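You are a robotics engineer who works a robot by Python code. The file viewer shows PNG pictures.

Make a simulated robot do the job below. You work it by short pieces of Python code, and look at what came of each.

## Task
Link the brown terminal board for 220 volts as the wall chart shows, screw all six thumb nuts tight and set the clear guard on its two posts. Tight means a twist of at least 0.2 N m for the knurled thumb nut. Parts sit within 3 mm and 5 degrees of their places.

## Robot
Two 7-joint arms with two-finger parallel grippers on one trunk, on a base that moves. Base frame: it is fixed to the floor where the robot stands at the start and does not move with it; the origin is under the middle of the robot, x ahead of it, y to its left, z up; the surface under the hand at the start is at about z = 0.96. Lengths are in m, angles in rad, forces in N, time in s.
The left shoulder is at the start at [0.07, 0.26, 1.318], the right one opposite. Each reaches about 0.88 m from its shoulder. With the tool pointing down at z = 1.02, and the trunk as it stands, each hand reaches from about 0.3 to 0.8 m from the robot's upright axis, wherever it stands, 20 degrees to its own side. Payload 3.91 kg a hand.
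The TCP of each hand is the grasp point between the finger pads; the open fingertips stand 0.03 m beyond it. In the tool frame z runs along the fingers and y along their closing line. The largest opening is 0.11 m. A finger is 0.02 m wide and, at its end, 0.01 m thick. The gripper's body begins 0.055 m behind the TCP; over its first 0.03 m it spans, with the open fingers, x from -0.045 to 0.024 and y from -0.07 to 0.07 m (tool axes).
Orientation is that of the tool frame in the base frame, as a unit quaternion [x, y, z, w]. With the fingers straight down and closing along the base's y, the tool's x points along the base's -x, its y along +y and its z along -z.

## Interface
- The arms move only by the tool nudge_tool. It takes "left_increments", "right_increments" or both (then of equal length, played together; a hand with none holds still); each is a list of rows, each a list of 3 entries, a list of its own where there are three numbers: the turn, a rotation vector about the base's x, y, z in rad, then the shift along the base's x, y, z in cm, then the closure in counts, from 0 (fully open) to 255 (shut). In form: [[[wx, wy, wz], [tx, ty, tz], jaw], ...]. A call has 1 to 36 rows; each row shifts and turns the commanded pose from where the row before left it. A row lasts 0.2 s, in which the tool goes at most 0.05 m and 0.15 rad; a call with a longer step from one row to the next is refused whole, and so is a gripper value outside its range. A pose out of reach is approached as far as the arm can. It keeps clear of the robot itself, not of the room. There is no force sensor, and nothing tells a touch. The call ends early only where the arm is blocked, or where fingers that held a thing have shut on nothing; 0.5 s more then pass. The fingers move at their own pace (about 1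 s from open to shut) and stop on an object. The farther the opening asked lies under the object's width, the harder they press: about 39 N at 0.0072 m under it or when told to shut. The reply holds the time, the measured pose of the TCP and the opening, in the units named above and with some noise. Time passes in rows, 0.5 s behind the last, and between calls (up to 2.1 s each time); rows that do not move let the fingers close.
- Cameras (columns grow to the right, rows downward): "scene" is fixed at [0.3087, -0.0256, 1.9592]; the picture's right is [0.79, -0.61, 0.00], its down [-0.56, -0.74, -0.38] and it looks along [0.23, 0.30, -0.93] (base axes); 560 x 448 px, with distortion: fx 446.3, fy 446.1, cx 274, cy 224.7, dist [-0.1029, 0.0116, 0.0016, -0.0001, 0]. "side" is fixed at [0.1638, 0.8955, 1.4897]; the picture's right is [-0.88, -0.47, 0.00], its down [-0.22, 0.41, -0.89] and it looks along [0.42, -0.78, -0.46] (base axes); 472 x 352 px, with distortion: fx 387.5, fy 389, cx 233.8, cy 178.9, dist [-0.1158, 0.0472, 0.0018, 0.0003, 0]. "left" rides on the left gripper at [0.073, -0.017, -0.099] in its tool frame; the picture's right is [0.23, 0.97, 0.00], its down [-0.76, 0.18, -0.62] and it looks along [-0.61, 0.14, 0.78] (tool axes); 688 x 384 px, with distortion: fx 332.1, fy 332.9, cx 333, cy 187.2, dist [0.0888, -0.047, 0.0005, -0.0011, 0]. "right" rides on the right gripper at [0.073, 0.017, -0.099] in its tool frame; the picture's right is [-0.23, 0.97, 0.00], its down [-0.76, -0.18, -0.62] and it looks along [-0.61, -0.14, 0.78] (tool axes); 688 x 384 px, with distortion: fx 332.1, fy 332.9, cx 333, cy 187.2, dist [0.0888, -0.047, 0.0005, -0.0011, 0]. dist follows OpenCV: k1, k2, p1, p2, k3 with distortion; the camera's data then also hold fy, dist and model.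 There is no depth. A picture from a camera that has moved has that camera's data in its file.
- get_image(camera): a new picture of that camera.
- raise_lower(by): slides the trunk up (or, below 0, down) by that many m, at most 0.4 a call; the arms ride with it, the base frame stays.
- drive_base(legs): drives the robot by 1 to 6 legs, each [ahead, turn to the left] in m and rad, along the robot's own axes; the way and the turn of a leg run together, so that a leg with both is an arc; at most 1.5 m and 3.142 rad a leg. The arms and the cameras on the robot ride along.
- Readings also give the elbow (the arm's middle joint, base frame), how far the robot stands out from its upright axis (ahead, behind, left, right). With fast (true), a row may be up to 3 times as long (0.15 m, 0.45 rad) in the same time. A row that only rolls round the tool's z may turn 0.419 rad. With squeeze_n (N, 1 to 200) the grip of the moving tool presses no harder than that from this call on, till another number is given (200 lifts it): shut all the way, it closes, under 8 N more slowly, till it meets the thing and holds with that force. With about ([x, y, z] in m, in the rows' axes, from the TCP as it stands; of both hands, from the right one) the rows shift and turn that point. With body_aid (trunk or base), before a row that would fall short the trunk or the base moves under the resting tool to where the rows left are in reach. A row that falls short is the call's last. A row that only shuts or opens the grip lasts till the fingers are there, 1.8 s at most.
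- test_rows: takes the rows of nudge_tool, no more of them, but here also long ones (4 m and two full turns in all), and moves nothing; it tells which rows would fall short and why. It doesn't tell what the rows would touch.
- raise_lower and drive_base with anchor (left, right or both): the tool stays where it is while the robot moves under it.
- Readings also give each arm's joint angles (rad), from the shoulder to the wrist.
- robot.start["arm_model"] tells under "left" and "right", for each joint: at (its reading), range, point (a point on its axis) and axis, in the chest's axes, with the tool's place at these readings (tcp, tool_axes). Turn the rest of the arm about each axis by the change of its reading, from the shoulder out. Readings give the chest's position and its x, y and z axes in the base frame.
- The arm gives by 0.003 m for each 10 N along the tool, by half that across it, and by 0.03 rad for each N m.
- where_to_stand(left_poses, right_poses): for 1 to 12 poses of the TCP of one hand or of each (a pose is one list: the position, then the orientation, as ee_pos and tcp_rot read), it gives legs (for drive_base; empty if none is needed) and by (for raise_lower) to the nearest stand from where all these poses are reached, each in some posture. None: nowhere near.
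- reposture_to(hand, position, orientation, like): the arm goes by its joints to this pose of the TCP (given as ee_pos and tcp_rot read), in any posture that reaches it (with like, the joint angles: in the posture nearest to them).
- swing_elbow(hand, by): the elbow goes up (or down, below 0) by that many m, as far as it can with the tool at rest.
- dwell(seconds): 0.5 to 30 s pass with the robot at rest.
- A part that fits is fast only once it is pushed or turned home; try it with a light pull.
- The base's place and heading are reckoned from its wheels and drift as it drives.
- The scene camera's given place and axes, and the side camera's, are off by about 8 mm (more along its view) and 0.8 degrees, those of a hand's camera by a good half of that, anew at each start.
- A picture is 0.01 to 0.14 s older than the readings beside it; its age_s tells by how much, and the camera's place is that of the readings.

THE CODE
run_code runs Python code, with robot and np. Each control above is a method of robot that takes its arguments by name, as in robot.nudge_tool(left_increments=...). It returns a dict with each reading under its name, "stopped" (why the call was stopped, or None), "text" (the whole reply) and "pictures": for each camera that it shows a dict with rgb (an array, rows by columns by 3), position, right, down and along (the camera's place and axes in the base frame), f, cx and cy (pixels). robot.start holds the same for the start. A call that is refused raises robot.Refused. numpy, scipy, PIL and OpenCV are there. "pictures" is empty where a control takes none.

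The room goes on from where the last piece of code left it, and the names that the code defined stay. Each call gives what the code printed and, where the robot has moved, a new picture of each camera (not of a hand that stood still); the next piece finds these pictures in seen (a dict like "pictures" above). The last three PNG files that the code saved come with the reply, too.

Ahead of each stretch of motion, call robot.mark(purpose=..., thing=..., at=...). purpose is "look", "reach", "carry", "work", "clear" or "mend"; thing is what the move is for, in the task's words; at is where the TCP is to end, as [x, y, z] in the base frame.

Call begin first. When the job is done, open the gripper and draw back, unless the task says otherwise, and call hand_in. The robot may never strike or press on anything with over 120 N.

Request:
begin()

```text
The code runs in /workdir/runs/start0.
t: 0.0
left_ee_pos: [0.3583, 0.4394, 1.2874]
left_tcp_rot: [0.0, 1.0, -0.001, 0.0]
left_width: 0.1102
left_joint angles: [-0.08, 2.349, 0.274, 2.171, -1.166, 0.696, 2.466]
left_elbow: [0.124, 0.5248, 1.5855]
right_ee_pos: [0.4553, 0.0383, 1.2439]
right_tcp_rot: [0.0, 1.0, 0.001, 0.0]
right_width: 0.1099
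right_joint angles: [2.201, -0.087, -1.784, 1.592, -1.281, 0.621, -3.011]
right_elbow: [0.3756, -0.1962, 1.5328]
trunk travel left (down, up): [-0.828, 0.112]
robot x, y, heading: [-0.0045, 0.0013, 0.001]
stands out: [0.502, 0.284, 0.607, 0.323]
chest position: [0.0013, -0.0006, 1.3181]
chest axes: [[1.0, 0.0, -0.0001], [0.0, 1.0, -0.0002], [0.0001, 0.0002, 1.0]]
at 0 s; pictures: scene, right, left, side
```

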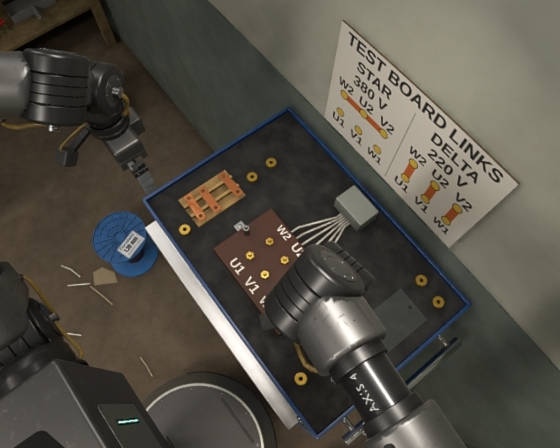

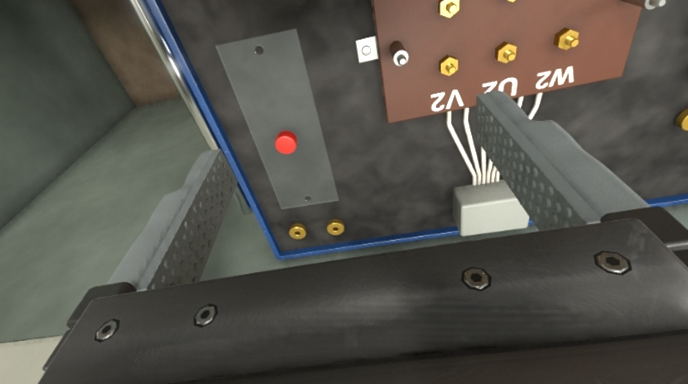

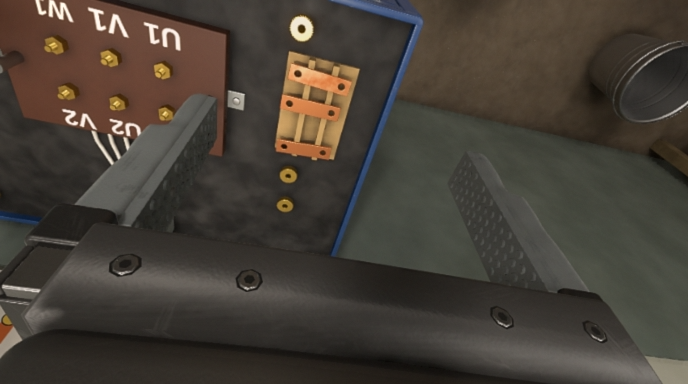

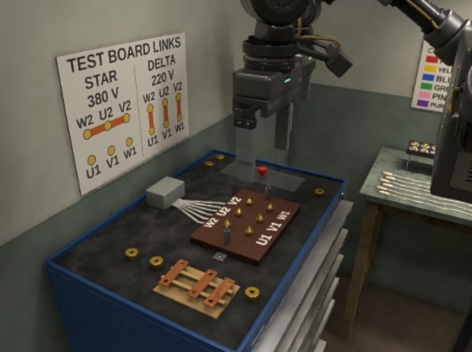

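```python
from PIL import Image
import cv2, json
st=robot.start
print(st.keys())
for k,v in st['pictures'].items():
    print(k,{a:(b if a!='rgb' else b.shape) for a,b in v.items()})
print(st['arm_model'])
def save(p,name,box=None,s=3):
    im=Image.fromarray(np.asarray(p['rgb']).astype(np.uint8))
    if box: im=im.crop(box)
    im=im.resize((int(im.width*s),int(im.height*s)),Image.BICUBIC); im.save(name)
P0=st['pictures']
save(P0['scene'],'a.png',(130,90,490,448),3.5)
save(P0['side'],'b.png',(100,130,360,330),5)
save(P0['left'],'c.png',(0,0,400,240),3.5)
```

```text
dict_keys(['stopped', 'text', 't', 'left_ee_pos', 'left_tcp_rot', 'left_width', 'left_joint angles', 'left_elbow', 'right_ee_pos', 'right_tcp_rot', 'right_width', 'right_joint angles', 'right_elbow', 'trunk travel left (down, up)', 'robot x, y, heading', 'stands out', 'chest position', 'chest axes', 'pictures', 'arm_model'])
scene {'position': array([ 0.3087, -0.0256,  1.9592]), 'right': array([ 0.7941, -0.6078,  0.    ]), 'down': array([-0.5634, -0.736 , -0.3754]), 'along': array([ 0.2282,  0.2981, -0.9269]), 'f': 446.3, 'cx': 274.0, 'cy': 224.7, 'fy': 446.1, 'dist': array([-1.029e-01,  1.160e-02,  1.600e-03, -1.000e-04,  0.000e+00]), 'model': 'radial', 'age_s': 0.103, 'rgb': (448, 560, 3)}
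right {'position': array([0.3815, 0.0545, 1.3431]), 'right': array([2.263e-01, 9.741e-01, 6.000e-04]), 'down': array([ 0.7613, -0.1773,  0.6236]), 'along': array([ 0.6076, -0.1407, -0.7818]), 'f': 332.1, 'cx': 333.0, 'cy': 187.2, 'fy': 332.9, 'dist': array([ 0.0888, -0.047 ,  0.0005, -0.0011,  0.    ]), 'model': 'radial', 'age_s': 0.125, 'rgb': (384, 688, 3)}
left {'position': array([0.2855, 0.4237, 1.386 ]), 'right': array([-0.2262,  0.9741, -0.0013]), 'down': array([0.7615, 0.1777, 0.6233]), 'along': array([ 0.6074,  0.14  , -0.782 ]), 'f': 332.1, 'cx': 333.0, 'cy': 187.2, 'fy': 332.9, 'dist': array([ 0.0888, -0.047 ,  0.0005, -0.0011,  0.    ]), 'model': 'radial', 'age_s': 0.1, 'rgb': (384, 688, 3)}
side {'position': array([0.1638, 0.8955, 1.4897]), 'right': array([-0.8831, -0.4692,  0.    ]), 'down': array([-0.2155,  0.4057, -0.8882]), 'along': array([ 0.4167, -0.7844, -0.4594]), 'f': 387.5, 'cx': 233.8, 'cy': 178.9, 'fy': 389.0, 'dist': array([-0.1158,  0.0472,  0.0018,  0.0003,  0.    ]), 'model': 'radial', 'age_s': 0.1, 'rgb': (352, 472, 3)}
{'left': {'at': [-0.08063, 2.34956, 0.27332, 2.17189, -1.16571, 0.69674, 2.46615], 'range': [[-1.15192, 2.96706], [-0.40143, 2.56563], [-2.56563, 2.56563], [0.03491, 2.51327], [-1.46608, 1.46608], [-2.00713, 2.00713], [-3.00197, 3.00197]], 'point': [[0.0698, 0.1875, 0.0001], [0.0698, 0.2599, 0.0001], [0.0762, 0.3406, 0.0796], [0.1214, 0.5232, 0.2687], [0.3192, 0.4084, 0.2185], [0.358, 0.4396, 0.159], [0.3581, 0.4396, 0.104]], 'axis': [[0.0, -1.0, -0.0002], [0.9968, 0.0, -0.0804], [-0.0565, -0.7116, -0.7003], [0.2139, 0.6765, -0.7047], [-0.5982, -0.4796, -0.642], [-0.6255, 0.7802, -0.0001], [-0.0003, -0.0001, 1.0]], 'slides': [False, False, False, False, False, False, False], 'tcp': [0.3581, 0.4396, -0.031], 'tool_axes': [[-1.0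, -0.0002, -0.0003], [-0.0002, 1.0, 0.0001], [0.0003, 0.0001, -1.0]]}, 'right': {'at': [2.20138, -0.08709, -1.78373, 1.59122, -1.28037, 0.62186, -3.00999], 'range': [[-1.15192, 2.96706], [-0.40143, 2.56563], [-2.56563, 2.56563], [0.03491, 2.51327], [-1.46608, 1.46608], [-2.00713, 2.00713], [-3.00197, 3.00197]], 'point': [[0.0698, -0.1881, 0.0], [0.0698, -0.2604, 0.0], [0.1612, -0.2506, 0.0667], [0.376, -0.1974, 0.2155], [0.4102, 0.0314, 0.1796], [0.455, 0.0374, 0.1166], [0.455, 0.0374, 0.0616]], 'axis': [[0.0, -1.0, -0.0002], [0.5897, 0.0002, -0.8077], [0.8046, 0.0868, 0.5874], [-0.5912, 0.2103, 0.7786], [0.8056, 0.1066, 0.5828], [-0.1314, 0.9913, 0.0002], [0.0002, 0.0003, -1.0]], 'slides': [False, False, False, False, False, False, False], 'tcp': [0.455, 0.0374, -0.0734], 'tool_axes': [[-1.0, -0.0001, -0.0002], [-0.0001, 1.0, 0.0003], [0.0002, 0.0003, -1.0]]}}
at 0 s; pictures: a.png, b.png, c.png
```

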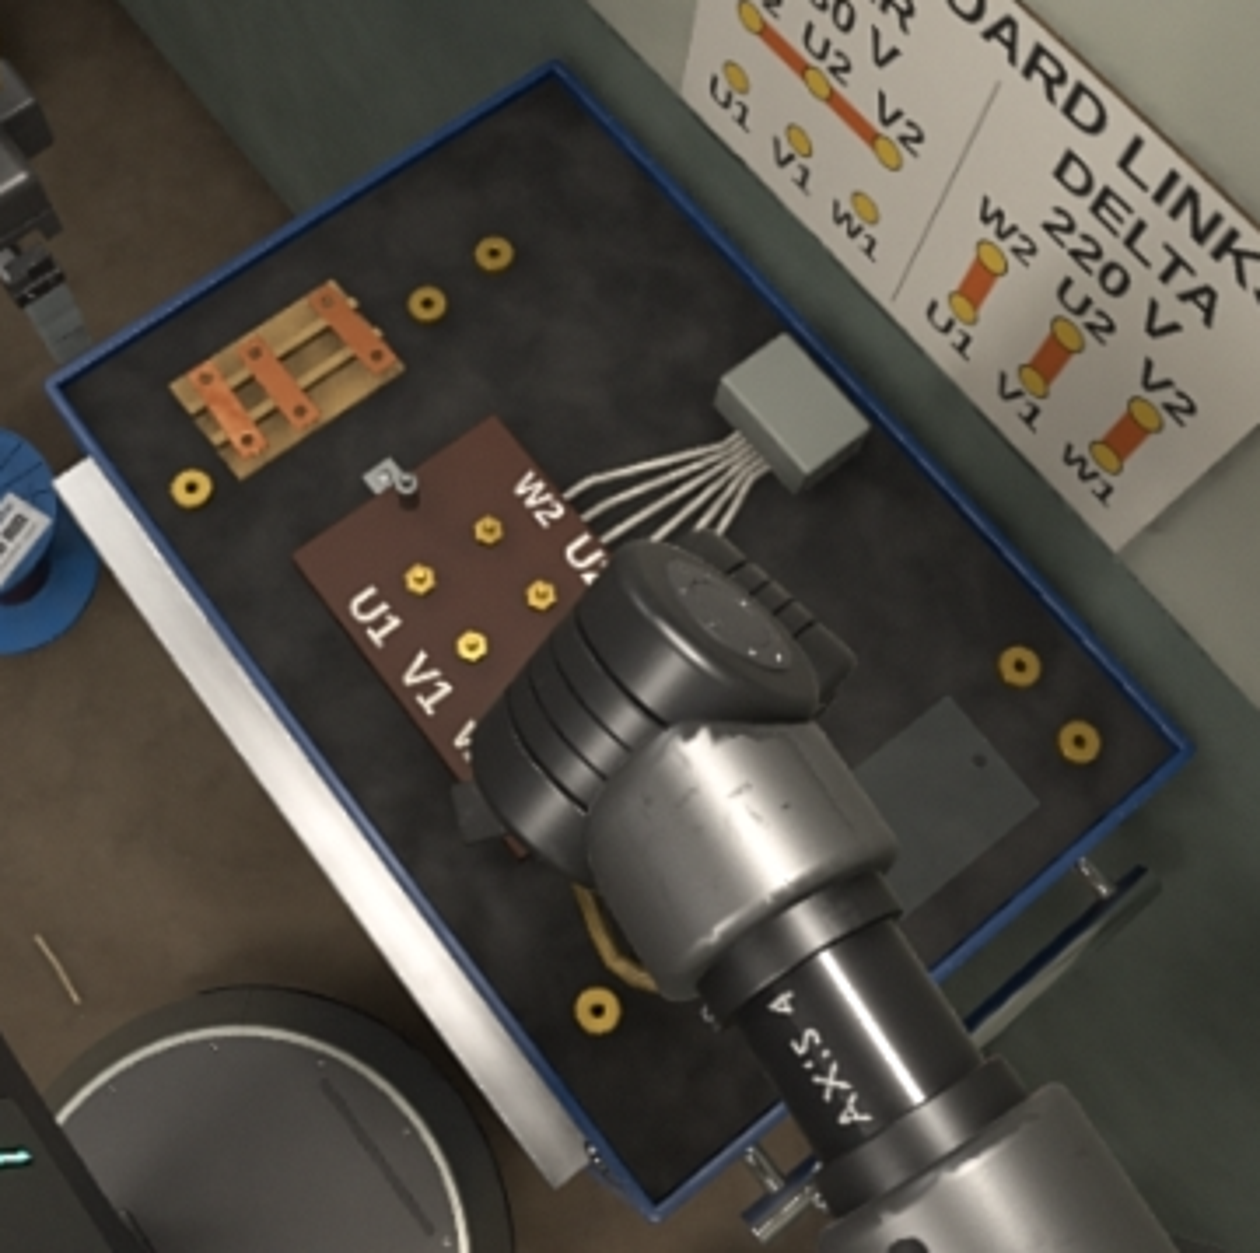

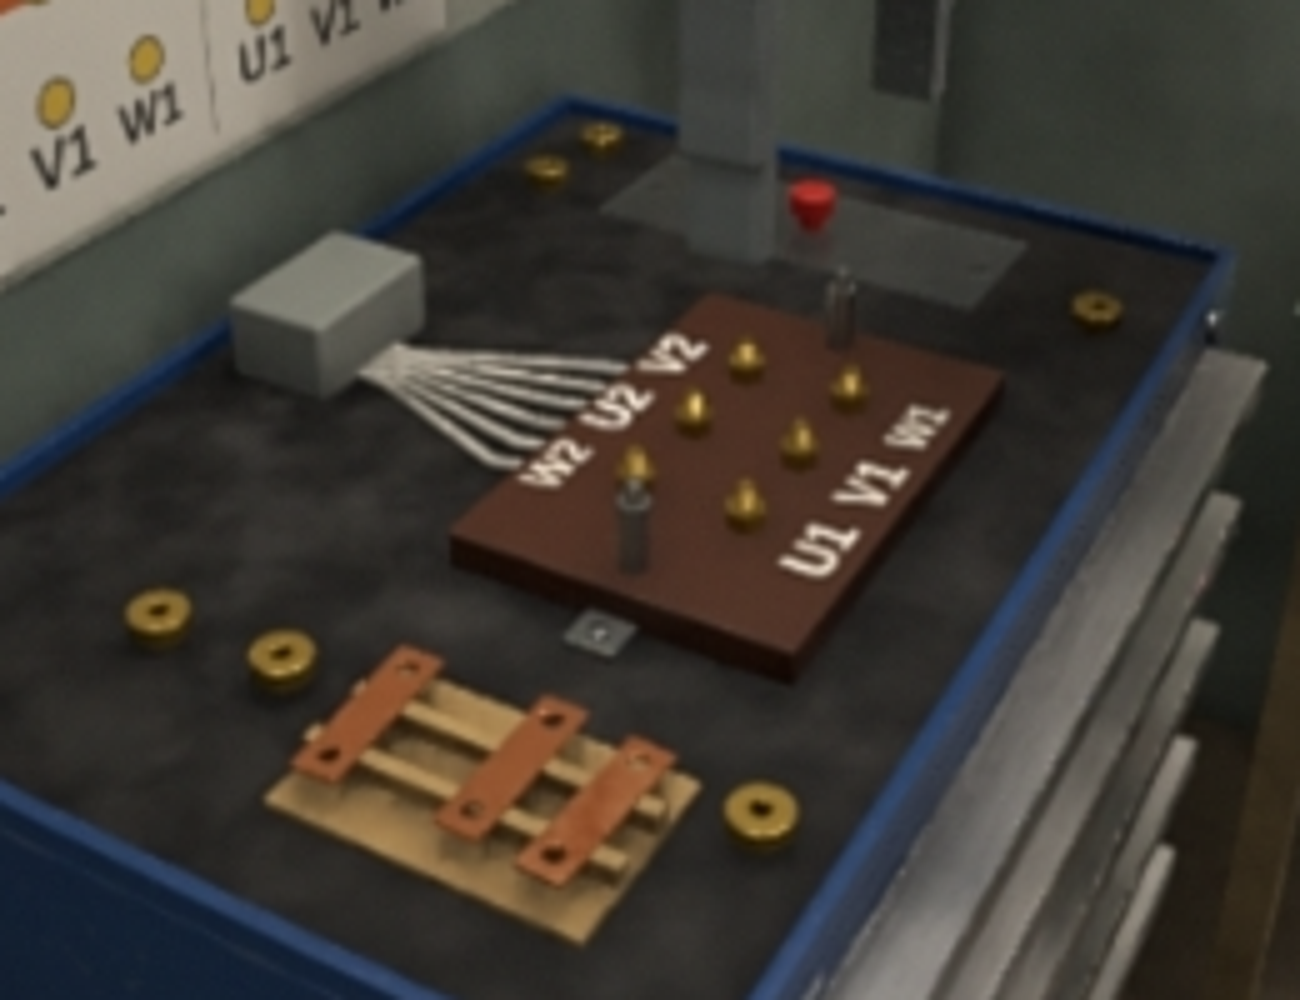

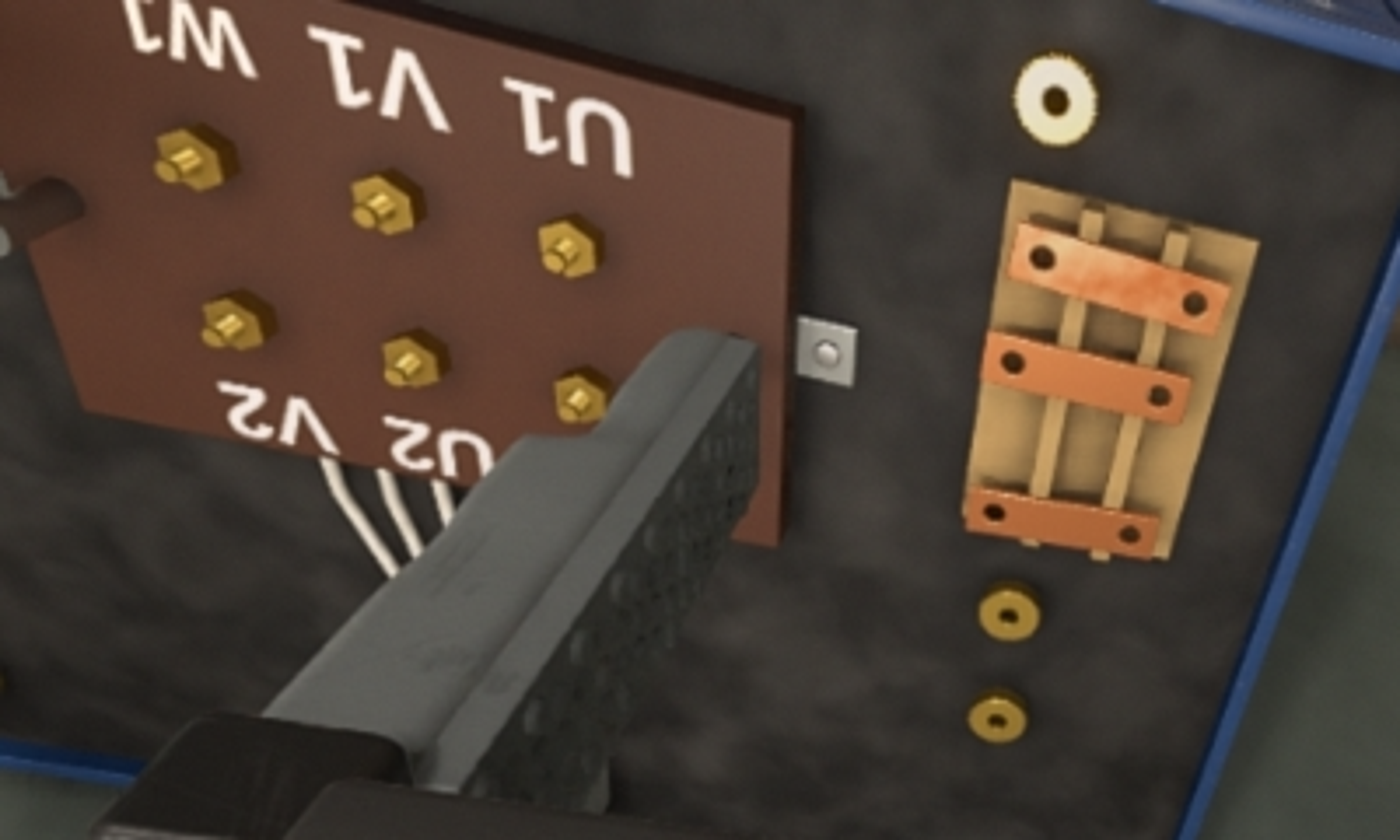

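```python
from scipy.spatial.transform import Rotation as Rot
from scipy.optimize import least_squares
np.set_printoptions(precision=4,suppress=True,linewidth=160)
def grab(cam,n=6):
    ps=[]
    for i in range(n):
        r=robot.get_image(camera=cam); ps.append(r['pictures'][cam])
    p=dict(ps[-1])
    p['rgb']=np.mean([q['rgb'].astype(float) for q in ps],0)
    for k in ['position','right','down','along']:
        p[k]=np.mean([q[k] for q in ps],0)
    p['_all']=ps; p['_r']=r
    return p
A={c:grab(c,6) for c in ['scene','side','left','right']}
print(A['left']['_r']['text'])
for c in A:
    print(c,np.array([np.r_[q['position'],q['along']] for q in A[c]['_all']]))
from PIL import ImageDraw
def save(p,name,box=None,s=3,grid=0,pts=None,gain=1.0):
    rgb=p['rgb'] if isinstance(p,dict) else p
    im=Image.fromarray(np.clip(np.asarray(rgb)*gain,0,255).astype(np.uint8))
    if box is None: box=(0,0,im.width,im.height)
    box=tuple(int(b) for b in box)
    im=im.crop(box)
    im=im.resize((int(im.width*s),int(im.height*s)),Image.BICUBIC)
    d=ImageDraw.Draw(im)
    if grid:
        for x in range((box[0]//grid+1)*grid,box[2],grid):
            X=(x-box[0]+.5)*s; d.line([(X,0),(X,8)],fill=(0,255,255)); d.text((X+2,8),str(x),fill=(0,255,255))
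        for y in range((box[1]//grid+1)*grid,box[3],grid):
            Y=(y-box[1]+.5)*s; d.line([(0,Y),(8,Y)],fill=(0,255,255)); d.text((10,Y-5),str(y),fill=(0,255,255))
    if pts is not None:
        for q in pts:
            X=(q[0]-box[0]+.5)*s; Y=(q[1]-box[1]+.5)*s
            d.ellipse([X-1.5,Y-1.5,X+1.5,Y+1.5],fill=(0,255,0))
    if name: im.save(name)
    return im
save(A['right'],'a.png',(200,0,688,260),3,grid=20)
save(A['left'],'b.png',(0,0,380,230),4,grid=20)
save(A['scene'],'c.png',(165,145,325,305),8,grid=10)
```

```text
taken
scene [[ 0.3087 -0.0256  1.9592  0.2282  0.2981 -0.9269]
 [ 0.3087 -0.0256  1.9592  0.2282  0.2981 -0.9269]
 [ 0.3087 -0.0256  1.9592  0.2282  0.2981 -0.9269]
 [ 0.3087 -0.0256  1.9592  0.2282  0.2981 -0.9269]
 [ 0.3087 -0.0256  1.9592  0.2282  0.2981 -0.9269]
 [ 0.3087 -0.0256  1.9592  0.2282  0.2981 -0.9269]]
side [[ 0.1638  0.8955  1.4897  0.4167 -0.7844 -0.4594]
 [ 0.1638  0.8955  1.4897  0.4167 -0.7844 -0.4594]
 [ 0.1638  0.8955  1.4897  0.4167 -0.7844 -0.4594]
 [ 0.1638  0.8955  1.4897  0.4167 -0.7844 -0.4594]
 [ 0.1638  0.8955  1.4897  0.4167 -0.7844 -0.4594]
 [ 0.1638  0.8955  1.4897  0.4167 -0.7844 -0.4594]]
left [[ 0.2855  0.4237  1.386   0.6074  0.14   -0.782 ]
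 [ 0.2855  0.4237  1.386   0.6074  0.14   -0.782 ]
 [ 0.2855  0.4237  1.386   0.6074  0.14   -0.782 ]
 [ 0.2855  0.4237  1.386   0.6074  0.14   -0.782 ]
 [ 0.2855  0.4237  1.386   0.6074  0.14   -0.782 ]
 [ 0.2855  0.4237  1.386   0.6074  0.14   -0.782 ]]
right [[ 0.3815  0.0545  1.3431  0.6076 -0.1407 -0.7818]
 [ 0.3815  0.0545  1.3431  0.6076 -0.1407 -0.7818]
 [ 0.3815  0.0545  1.3431  0.6076 -0.1407 -0.7818]
 [ 0.3815  0.0545  1.3431  0.6076 -0.1407 -0.7818]
 [ 0.3815  0.0545  1.3431  0.6076 -0.1407 -0.7818]
 [ 0.3815  0.0545  1.3431  0.6076 -0.1407 -0.7818]]
at 0 s; pictures: a.png, b.png, c.png
```

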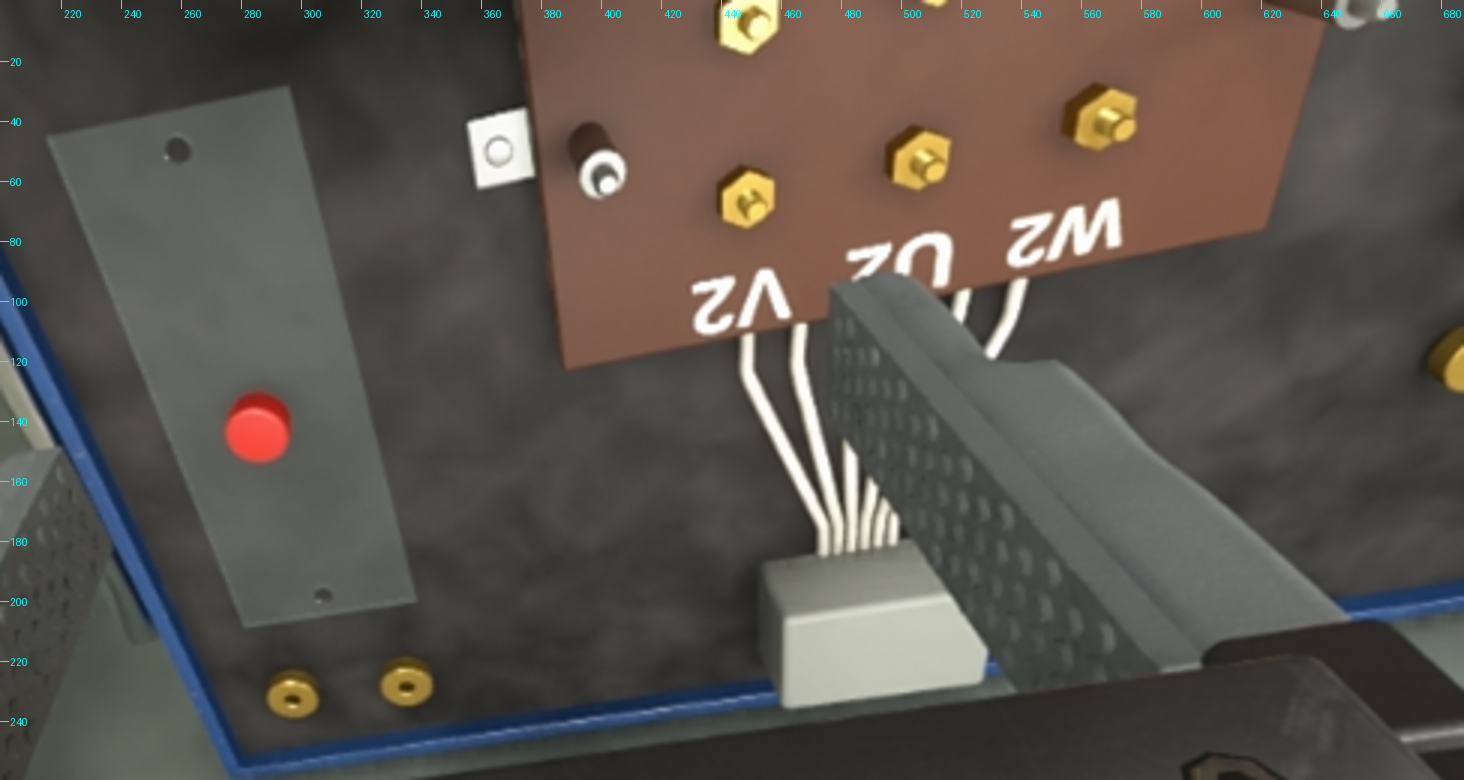

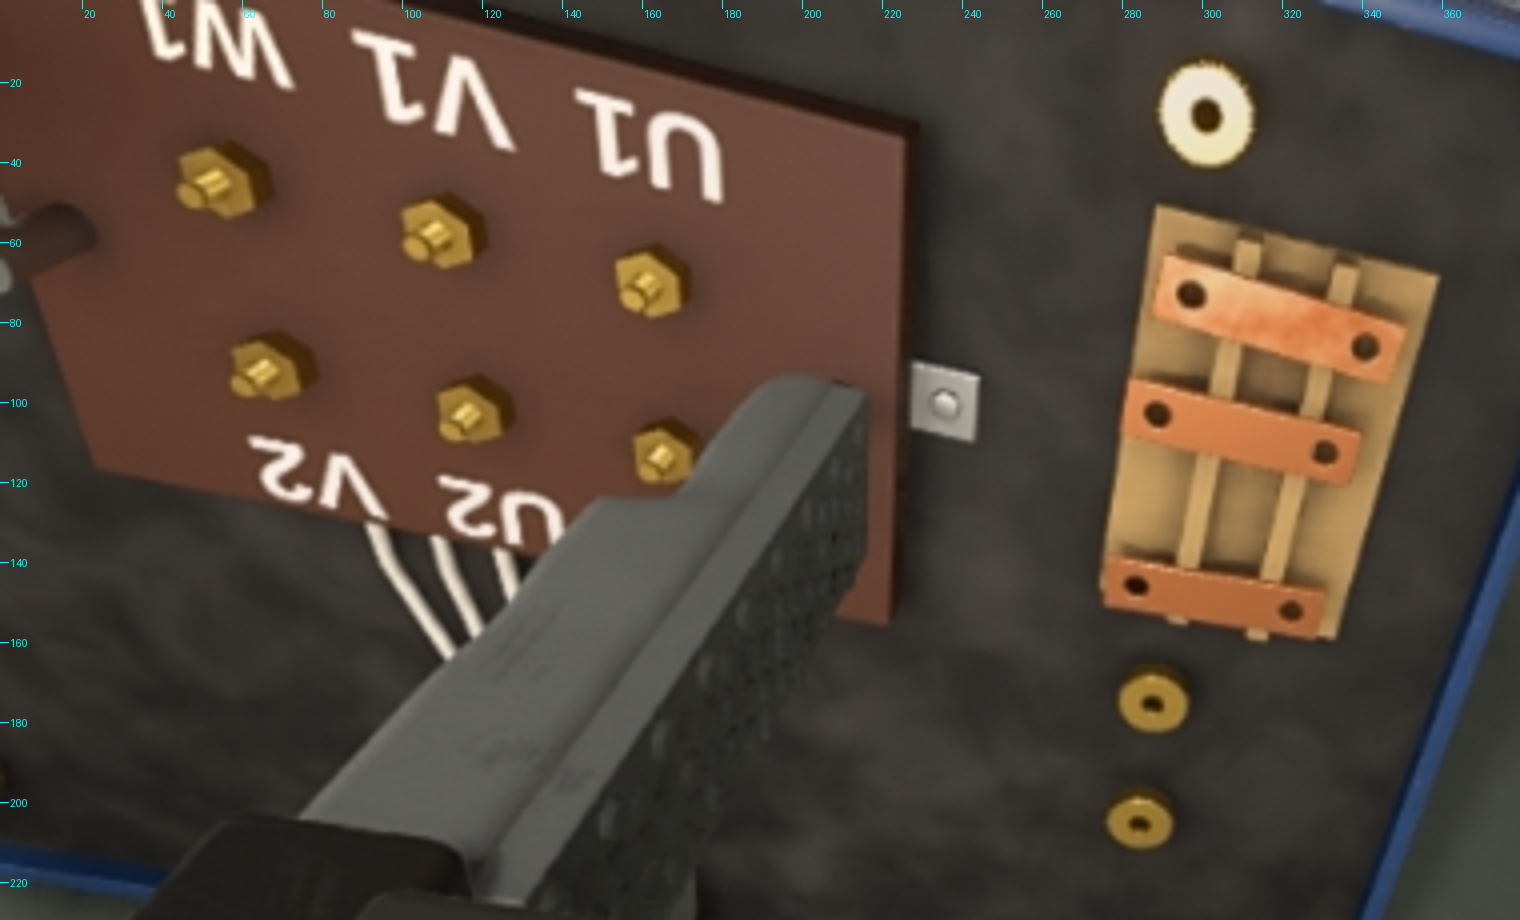

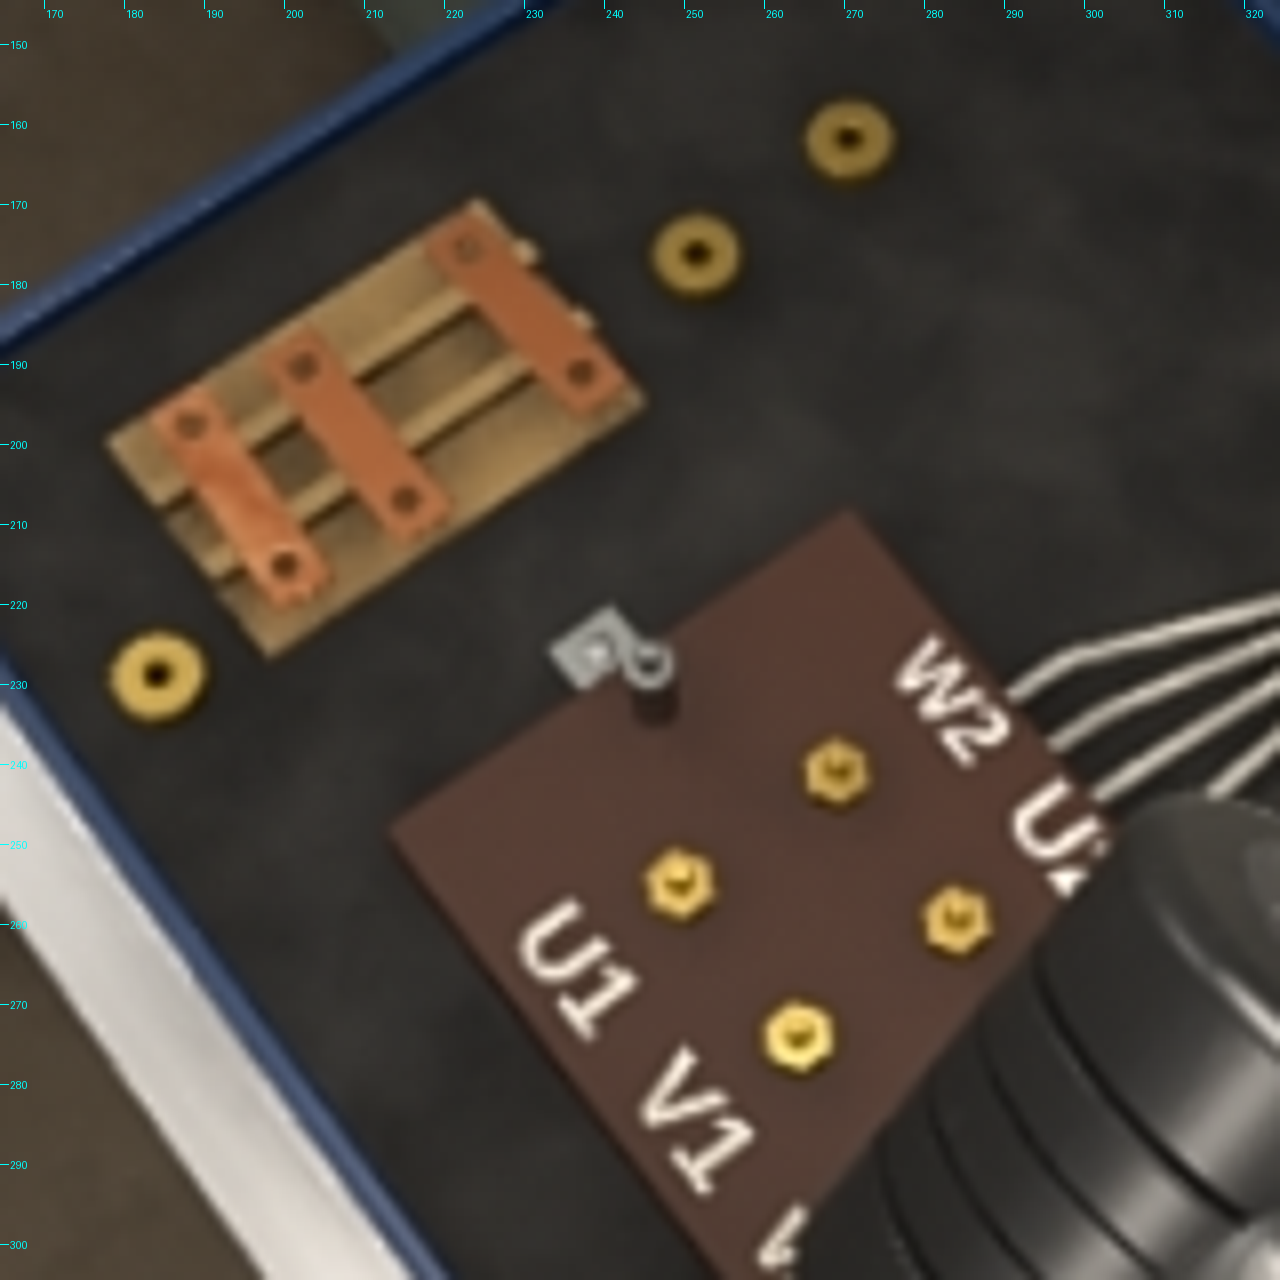

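```python
save(A['side'],'a.png',(115,225,275,325),9,grid=10,gain=1.5)
save(A['side'],'b.png',(180,140,340,270),9,grid=10,gain=1.5)
save(A['scene'],'c.png',(270,250,480,440),6,grid=10,gain=1.5)
```

```text
at 0 s; pictures: a.png, b.png, c.png
```

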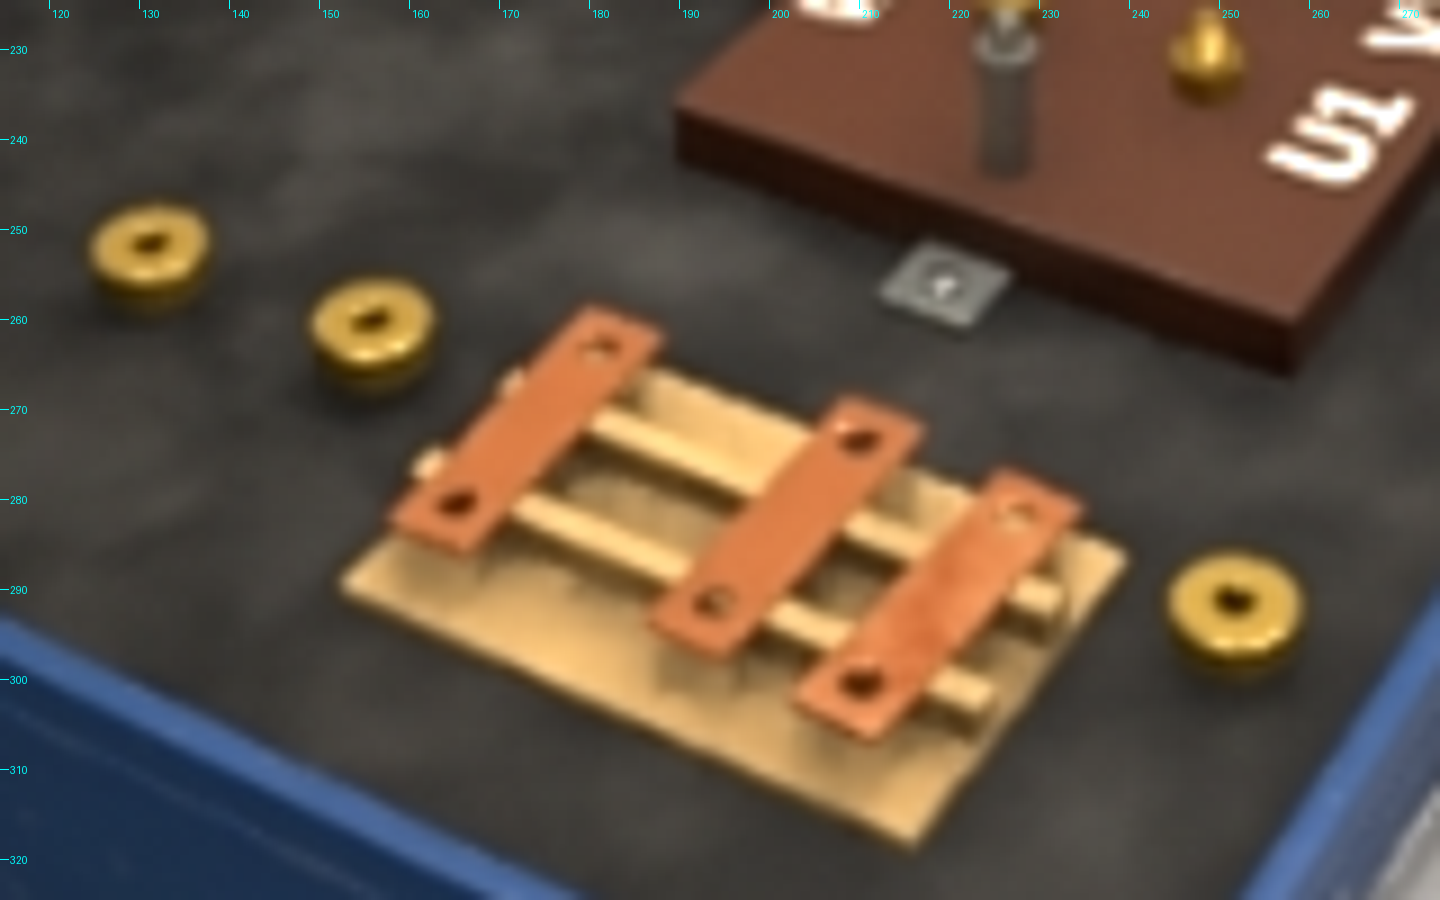

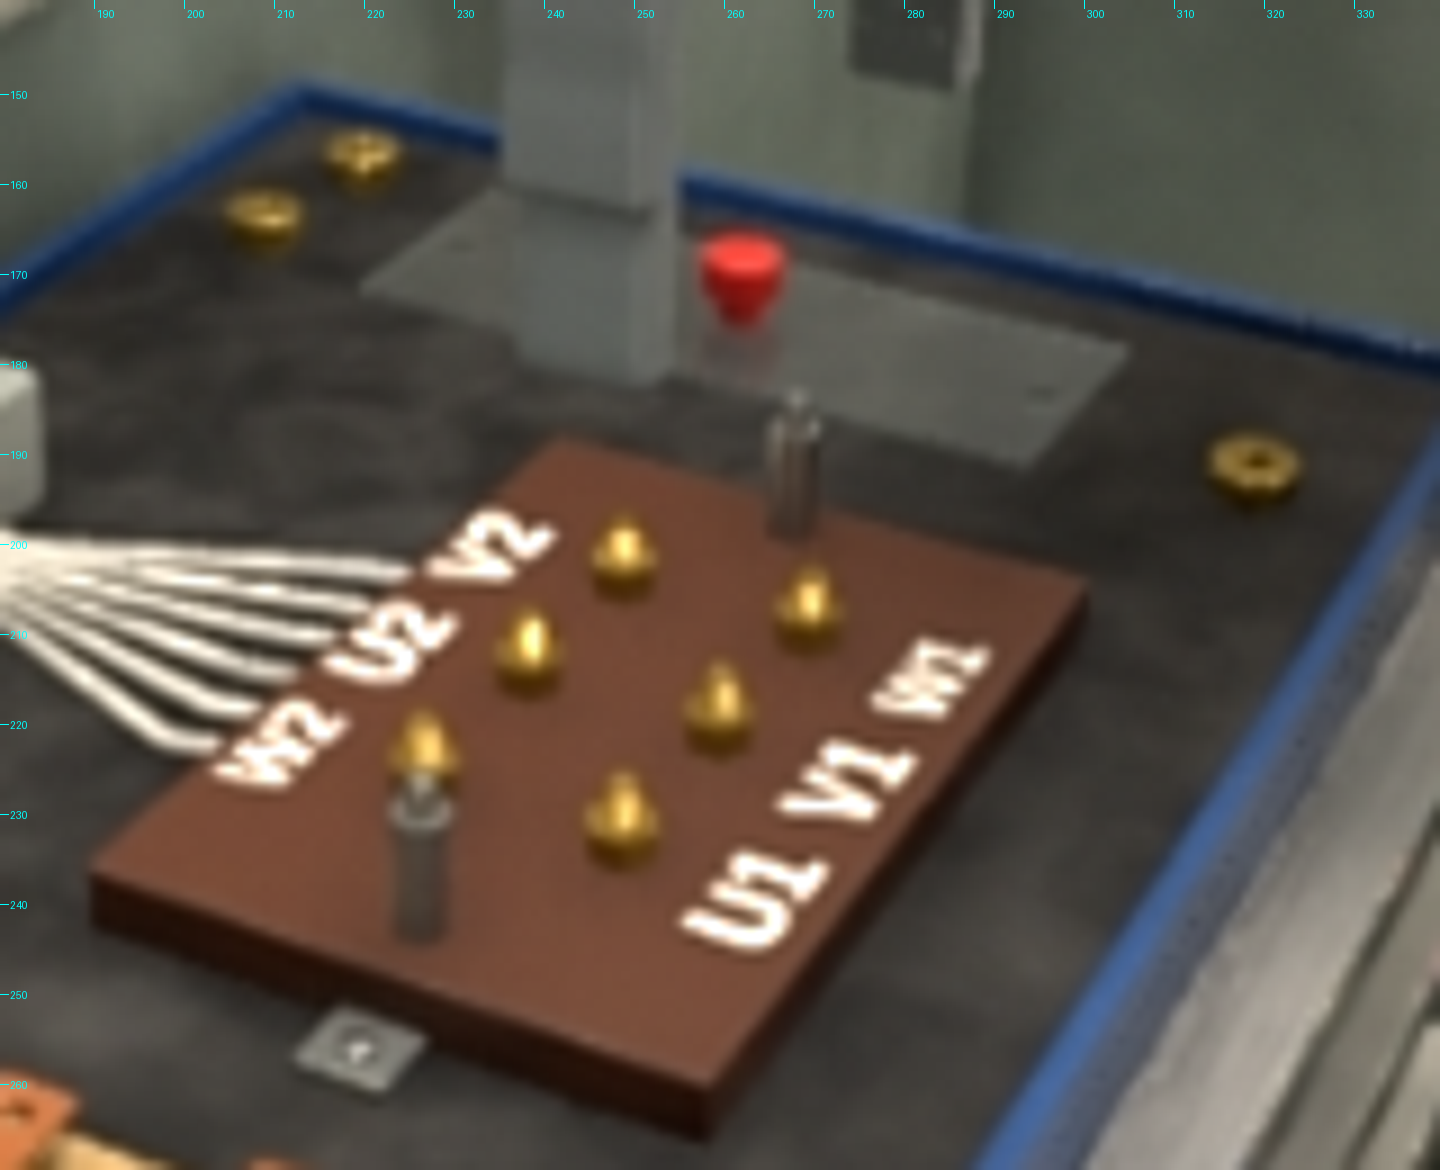

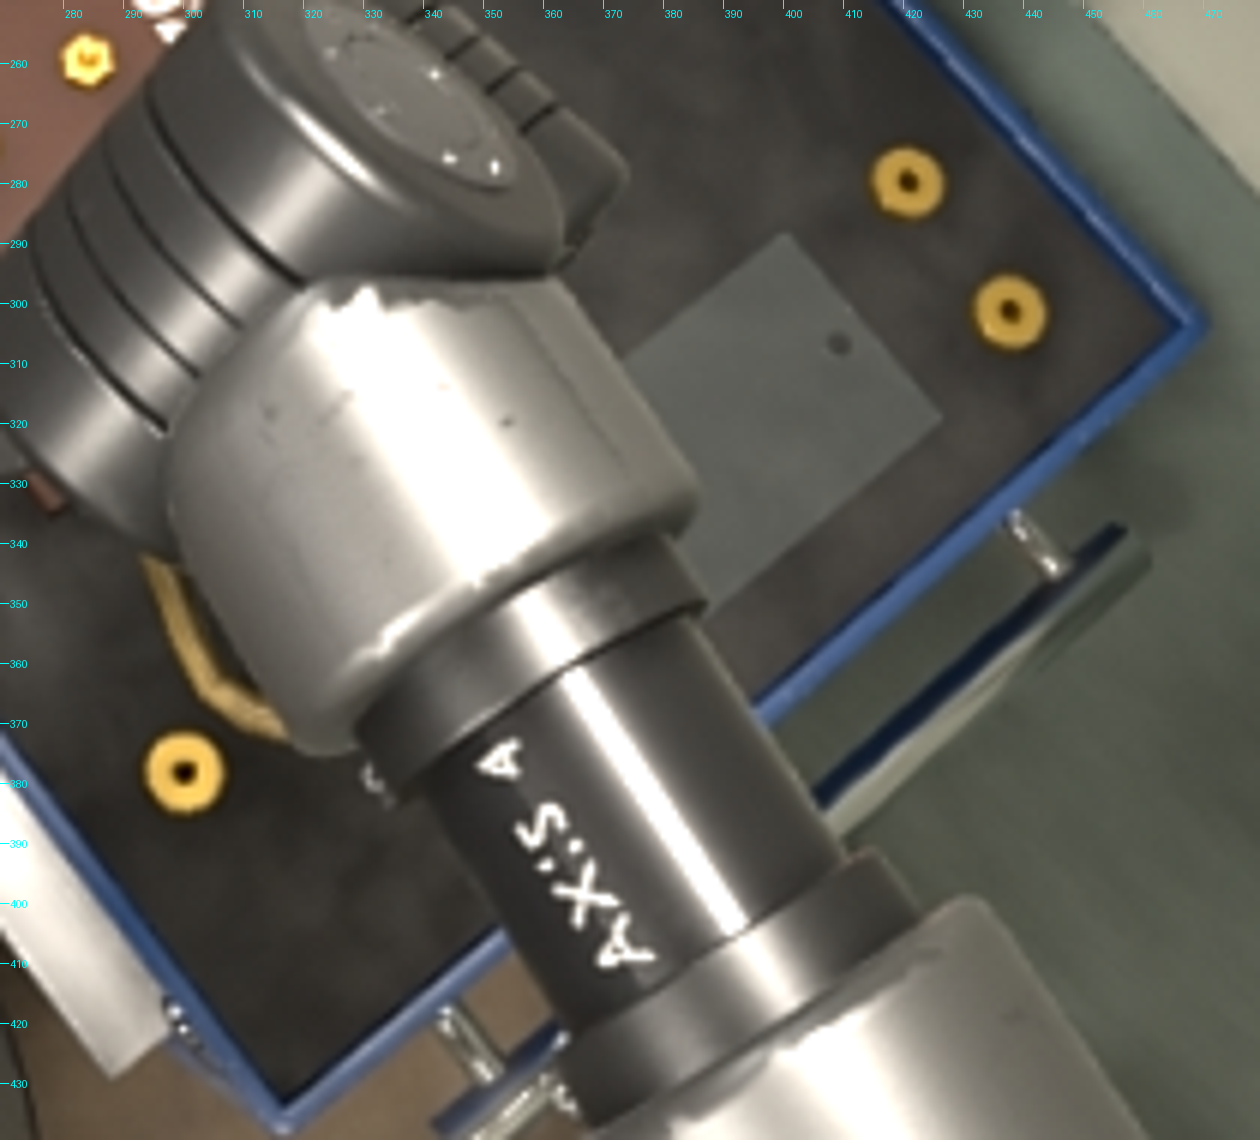

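```python
def camR(p): 
    R=np.array([p['right'],p['down'],p['along']]).T
    U,_,Vt=np.linalg.svd(R); return U@Vt
def Kof(p): return np.array([[p['f'],0,p['cx']],[0,p['fy'],p['cy']],[0,0,1.]])
def projc(p,Xc):
    Xc=np.atleast_2d(Xc); x=Xc[:,0]/Xc[:,2]; y=Xc[:,1]/Xc[:,2]
    k1,k2,p1,p2,k3=p['dist']; r2=x*x+y*y; d=1+k1*r2+k2*r2*r2+k3*r2**3
    xd=x*d+2*p1*x*y+p2*(r2+2*x*x); yd=y*d+p1*(r2+2*y*y)+2*p2*x*y
    return np.c_[p['f']*xd+p['cx'],p['fy']*yd+p['cy']]
CORR={c:np.zeros(6) for c in A}
def pose(p,cam,corr=None,extra=None):
    c=CORR[cam] if corr is None else corr
    R=camR(p); t=np.array(p['position'])+R@c[3:6]; R=R@Rot.from_rotvec(c[:3]).as_matrix()
    if extra is not None:
        t=t+extra[3:6]; R=Rot.from_rotvec(extra[:3]).as_matrix()@R
    return R,t
def proj(p,cam,X,corr=None,extra=None):
    R,t=pose(p,cam,corr,extra); return projc(p,(np.atleast_2d(X)-t)@R)
def undist(p,uv):
    uv=np.atleast_2d(np.array(uv,float))
    n=cv2.undistortPointsIter(uv.reshape(-1,1,2),Kof(p),np.array(p['dist']),None,None,(3,50,1e-9)).reshape(-1,2)
    return np.c_[n,np.ones(len(n))]
def onz(p,cam,uv,z,extra=None):
    R,t=pose(p,cam,None,extra); d=undist(p,uv)@R.T
    return t+d*((z-t[2])/d[:,2])[:,None]
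VIEWS={}; OBS=[]
def addobs(view,box,s,d,sig=0.5):
    for k,(X,Y) in d.items(): OBS.append((view,k,np.array([box[0]+X/s-.5,box[1]+Y/s-.5]),sig))
for c in A: VIEWS[c+'0']=(A[c],c)
addobs('scene0',(165,145),8,dict(nA=(157,675),nB=(697,253),nC=(849,138),L1a=(190,424),L1b=(285,565),L2a=(303,366),L2b=(405,499),L3a=(467,248),L3b=(582,373),cNL=(388,830),cFL=(850,507),tabL=(597,651),U1=(680,880),W2=(837,766),V1=(798,1033),U2=(958,915),rNL=(105,440),rNR=(270,660),rFL=(478,197)))
addobs('scene0',(270,250),6,dict(nD=(185,772),nE=(908,181),nF=(1010,311),gF=(839,343),gFL=(787,232),gFR=(942,417)))
addobs('side0',(115,225),9,dict(nC=(150,243),nB=(372,320),nA=(1235,600),L3b=(600,347),L3a=(456,502),L2b=(857,438),L2a=(715,603),L1b=(1014,513),L1a=(861,683),cFL=(678,103),cNL=(1295,318),tabL=(944,284),rFL=(338,583),rNL=(912,846),rNR=(1129,556)))
addobs('side0',(180,140),9,dict(nF=(363,152),nE=(264,212),nD=(1255,461),knob=(742,253),gFL=(358,290),gNR=(1131,347),gNL=(1027,467),gN=(1040,393),gF=(460,245),cFR=(563,434),cNR=(1090,582),V2=(625,520),W1=(811,572),U2=(531,614),V1=(722,668),W2=(424,717),U1=(624,777),pR=(797,396)))
addobs('left0',(0,0),4,dict(nA=(1206,116),nB=(1152,703),nC=(1139,823),L1b=(1191,294),L1a=(1365,346),L2b=(1157,413),L2a=(1324,452),L3b=(1136,585),L3a=(1291,610),cNL=(905,137),cFL=(888,625),cFR=(95,468),tabL=(945,404),W1=(191,196),V1=(416,244),U1=(634,296),V2=(245,384),U2=(452,425),W2=(653,464),rNR=(1157,205),rNL=(1439,275),rFL=(1335,639)))
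addobs('right0',(200,0),3,dict(nF=(292,699),nE=(406,687),gN=(178,150),gF=(323,595),gNR=(47,137),gNL=(290,86),gFL=(416,601),gFR=(245,627),knob=(257,434),cFR=(565,369),cFL=(1266,228),V2=(755,210),U2=(933,170),W2=(1123,127),W1=(757,27),pR=(607,184)))
PT={}; EXTRA={}
def bundle(show=True):
    cams=['scene','side','left','right']
    cnt={}
    for v,k,uv,s in OBS: cnt.setdefault(k,set()).add(v)
    names=[k for k in cnt if len(cnt[k])>=2]
    hv=[v for v in VIEWS if VIEWS[v][1] in('left','right')]
    X0=[]
    for k in names:
        if k in PT: X0.append(PT[k])
        else:
            v,_,uv,_=[o for o in OBS if o[1]==k][0]; X0.append(onz(*VIEWS[v],uv,0.98)[0])
    x0=np.r_[np.concatenate([CORR[c] for c in cams]),np.zeros(6*len(hv)),np.ravel(X0)]
    idx={k:i for i,k in enumerate(names)}
    byv={v:[o for o in OBS if o[0]==v and o[1] in idx] for v in VIEWS}
    def unpack(x):
        return {c:x[6*i:6*i+6] for i,c in enumerate(cams)},{v:x[24+6*i:30+6*i] for i,v in enumerate(hv)},x[24+6*len(hv):].reshape(-1,3)
    groups=[['U1','V1','W1','W2','U2','V2'],['nA','nB','nC','nD','nE','nF'],['L1a','L1b','L2a','L2b','L3a','L3b'],['cNL','cFL','cFR','cNR'],['gN','gF','gNR','gNL','gFL','gFR'],['rNL','rNR','rFL'],['pL','pR']]
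    def res(x,det=False):
        C,E,X=unpack(x); r=[]; D={}
        for v,os_ in byv.items():
            if not os_: continue
            p,c=VIEWS[v]
            e=proj(p,c,X[[idx[o[1]] for o in os_]],C[c],E.get(v))-np.array([o[2] for o in os_])
            D[v]=(os_,e); r.append((e/np.array([o[3] for o in os_])[:,None]).ravel())
        for c in cams:
            h=c in('left','right'); r.append(C[c][:3]/(0.006 if h else 0.012)); r.append(C[c][3:]/(0.0035 if h else 0.008))
        for v in hv: r.append(E[v][:3]/0.0015); r.append(E[v][3:]/0.0005)
        for g in groups:
            z=X[[idx[k] for k in g if k in idx],2]
            if len(z)>1: r.append((z-z.mean())/0.0002)
        return D if det else np.concatenate(r)
    s=least_squares(res,x0,loss='soft_l1',f_scale=2,x_scale=0.001)
    C,E,X=unpack(s.x); CORR.update(C); EXTRA.update(E)
    cov=np.linalg.inv(s.jac.T@s.jac); sd=unpack(np.sqrt(np.diag(cov)))
    for k in names: PT[k]=X[idx[k]]
    if show:
        for c in cams: print(c,C[c],'sd',sd[0][c])
        for v,(os_,e) in res(s.x,True).items(): print(v,'rms %.2f'%np.sqrt((e**2).mean()),[(o[1],np.round(ee,1)) for o,ee in zip(os_,e) if np.abs(ee).max()>1.0], E.get(v))
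        for k in names: print(k,PT[k],sd[2][idx[k]])
bundle()
for a,b in [('U1','W2'),('V1','U2'),('W1','V2'),('U1','V1'),('V1','W1'),('L1a','L1b'),('L2a','L2b'),('L3a','L3b'),('gN','gF'),('cNL','cFL'),('cFL','cFR')]:
    d=PT[b]-PT[a]; print(a,b,np.linalg.norm(d),np.degrees(np.arctan2(d[1],d[0])))
```

```text
scene [-0.0042  0.0126  0.0065 -0.0008 -0.0074  0.0049] sd [0.0056 0.0059 0.004  0.0058 0.006  0.0055]
side [-0.0035  0.0004 -0.0037 -0.0048  0.0061  0.0011] sd [0.0028 0.004  0.0034 0.0041 0.0041 0.0055]
left [ 0.0031  0.0012  0.0007 -0.0003  0.0011 -0.0039] sd [0.0044 0.0041 0.0036 0.0028 0.0028 0.0028]
right [ 0.0051  0.0009 -0.0028 -0.0015 -0.0012  0.0016] sd [0.0049 0.0044 0.0038 0.003  0.0028 0.0028]
scene0 rms 0.18 [] None
side0 rms 0.22 [] None
left0 rms 0.22 [] [ 0.      0.0002  0.     -0.     -0.      0.0001]
right0 rms 0.10 [] [ 0.      0.0003  0.0002 -0.     -0.     -0.    ]
nA [0.3887 0.4097 0.9702] [0.003  0.0028 0.0047]
nB [0.6005 0.4237 0.9702] [0.0039 0.0031 0.0047]
nC [0.6636 0.4274 0.9702] [0.0043 0.0032 0.0047]
L1a [0.4417 0.4701 0.9749] [0.0032 0.0031 0.0046]
L1b [0.4382 0.4134 0.9749] [0.0031 0.0029 0.0046]
L2a [0.4799 0.4652 0.9749] [0.0033 0.0031 0.0046]
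L2b [0.4793 0.4088 0.9749] [0.0033 0.0029 0.0046]
L3a [0.5436 0.4672 0.9749] [0.0036 0.0031 0.0046]
L3b [0.546  0.4105 0.9749] [0.0036 0.0029 0.0046]
cNL [0.4134 0.327  0.9755] [0.003  0.0026 0.0046]
cFL [0.5828 0.3251 0.9756] [0.0037 0.0028 0.0046]
tabL [0.4988 0.3386 0.9611] [0.0034 0.0028 0.0049]
U1 [0.4696 0.2569 0.9962] [0.0031 0.0026 0.0044]
W2 [0.5252 0.2567 0.9962] [0.0034 0.0027 0.0043]
V1 [0.4688 0.2001 0.9962] [0.0031 0.0027 0.0044]
U2 [0.5249 0.2    0.9962] [0.0034 0.0028 0.0043]
rNL [0.4196 0.4893 0.9598] [0.0031 0.0032 0.0048]
rNR [0.4192 0.3985 0.9598] [0.0031 0.0028 0.0048]
rFL [0.5615 0.4877 0.9599] [0.0038 0.0033 0.0048]
nD [ 0.3925 -0.0222  0.9701] [0.0032 0.0038 0.0047]
nE [ 0.7475 -0.028   0.9702] [0.0051 0.0041 0.0047]
nF [ 0.7427 -0.0888  0.9702] [0.0051 0.0045 0.0047]
gF [ 0.6867 -0.057   0.9582] [0.0047 0.0042 0.0048]
gFL [ 0.7011 -0.0125  0.9581] [0.0047 0.0039 0.0048]
gFR [ 0.6984 -0.1019  0.9582] [0.0049 0.0045 0.0048]
knob [ 0.5777 -0.0533  0.9819] [0.004  0.0041 0.005 ]
gNR [ 0.457  -0.0951  0.9582] [0.0034 0.0043 0.0048]
gNL [ 0.4595 -0.0048  0.9582] [0.0033 0.0036 0.0048]
gN [ 0.4711 -0.0509  0.9582] [0.0034 0.0039 0.0048]
cFR [0.58   0.0751 0.9756] [0.0038 0.0033 0.0046]
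V2 [0.5247 0.1438 0.9962] [0.0034 0.0029 0.0044]
W1 [0.4688 0.144  0.9963] [0.0032 0.0028 0.0043]
pR [0.4962 0.093  1.0188] [0.0033 0.003  0.0044]
U1 W2 0.05560053512186857 -0.1833082703941605
V1 U2 0.056162696067544295 -0.1844570071590236
W1 V2 0.055942041456819074 -0.23306609616021676
U1 V1 0.05673535864558595 -90.85951452904726
V1 W1 0.056149041949180856 -89.97287151490235
L1a L1b 0.056787687356376036 -93.49341094452784
L2a L2b 0.05648762524906741 -90.58675188850958
L3a L3b 0.0567436907171672 -87.55790127331746
gN gF 0.2157234472090823 -1.6327912110455962
cNL cFL 0.16932491258082438 -0.6452202568377967
cFL cFR 0.2499777444880861 -90.64005526047302
at 0 s; pictures: none, as the robot has not moved
```

```python
def tri(lst):
    M=np.zeros((3,3)); b=np.zeros(3)
    for p,c,uv in lst:
        R,t=pose(p,c); d=(undist(p,uv)@R.T)[0]; d/=np.linalg.norm(d); Q=np.eye(3)-np.outer(d,d); M+=Q; b+=Q@t
    return np.linalg.solve(M,b)
for a,b in [((344,20),(56,57)),((519,184),(185,32)),((449,247),(189,137)),((325,140),(81,195))]:
    print(tri([(A['scene'],'scene',a),(A['side'],'side',b)]))
def ortho(p,cam,cx,cy,z,hx,hy,res=0.0001,extra=None):
    # image up = +x, image left = +y
    xs=cx+hx-(np.arange(int(round(2*hx/res)))+.5)*res; ys=cy+hy-(np.arange(int(round(2*hy/res)))+.5)*res
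    X,Y=np.meshgrid(xs,ys,indexing='ij')
    uv=proj(p,cam,np.c_[X.ravel(),Y.ravel(),np.full(X.size,z)],None,extra).reshape(X.shape+(2,)).astype(np.float32)
    return cv2.remap(np.asarray(p['rgb'],np.float32),uv[...,0],uv[...,1],cv2.INTER_CUBIC),xs,ys
def saveo(o,name,step=0.01,circles=(),gain=1.0):
    img,xs,ys=o; im=Image.fromarray(np.clip(img*gain,0,255).astype(np.uint8)); d=ImageDraw.Draw(im); res=xs[0]-xs[1]
    for x in np.arange(np.ceil(xs[-1]/step)*step,xs[0],step):
        r=(xs[0]-x)/res; d.line([(0,r),(10,r)],fill=(0,255,255)); d.text((12,r-5),'%.3f'%x,fill=(0,255,255))
    for y in np.arange(np.ceil(ys[-1]/step)*step,ys[0],step):
        c=(ys[0]-y)/res; d.line([(c,0),(c,10)],fill=(0,255,255)); d.text((c+2,12),'%.3f'%y,fill=(0,255,255))
    for (x,y,rr) in circles:
        r=(xs[0]-x)/res; c=(ys[0]-y)/res; q=rr/res; d.ellipse([c-q,r-q,c+q,r+q],outline=(0,255,0))
    if name: im.save(name)
    return im
saveo(ortho(A['left'],'left',0.47,0.435,0.975,0.105,0.07,0.00016),'a.png')
saveo(ortho(A['right'],'right',0.50,0.15,0.984,0.05,0.075,0.0001),'b.png')
save(A['side'],'c.png',(200,0,400,200),6,grid=10,gain=1.8)
```

```text
[0.8149 0.4059 1.359 ]
[ 0.8074 -0.0145  1.3589]
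[ 0.8113 -0.0148  1.0502]
[0.8095 0.385  1.0332]
at 0 s; pictures: a.png, b.png, c.png
```

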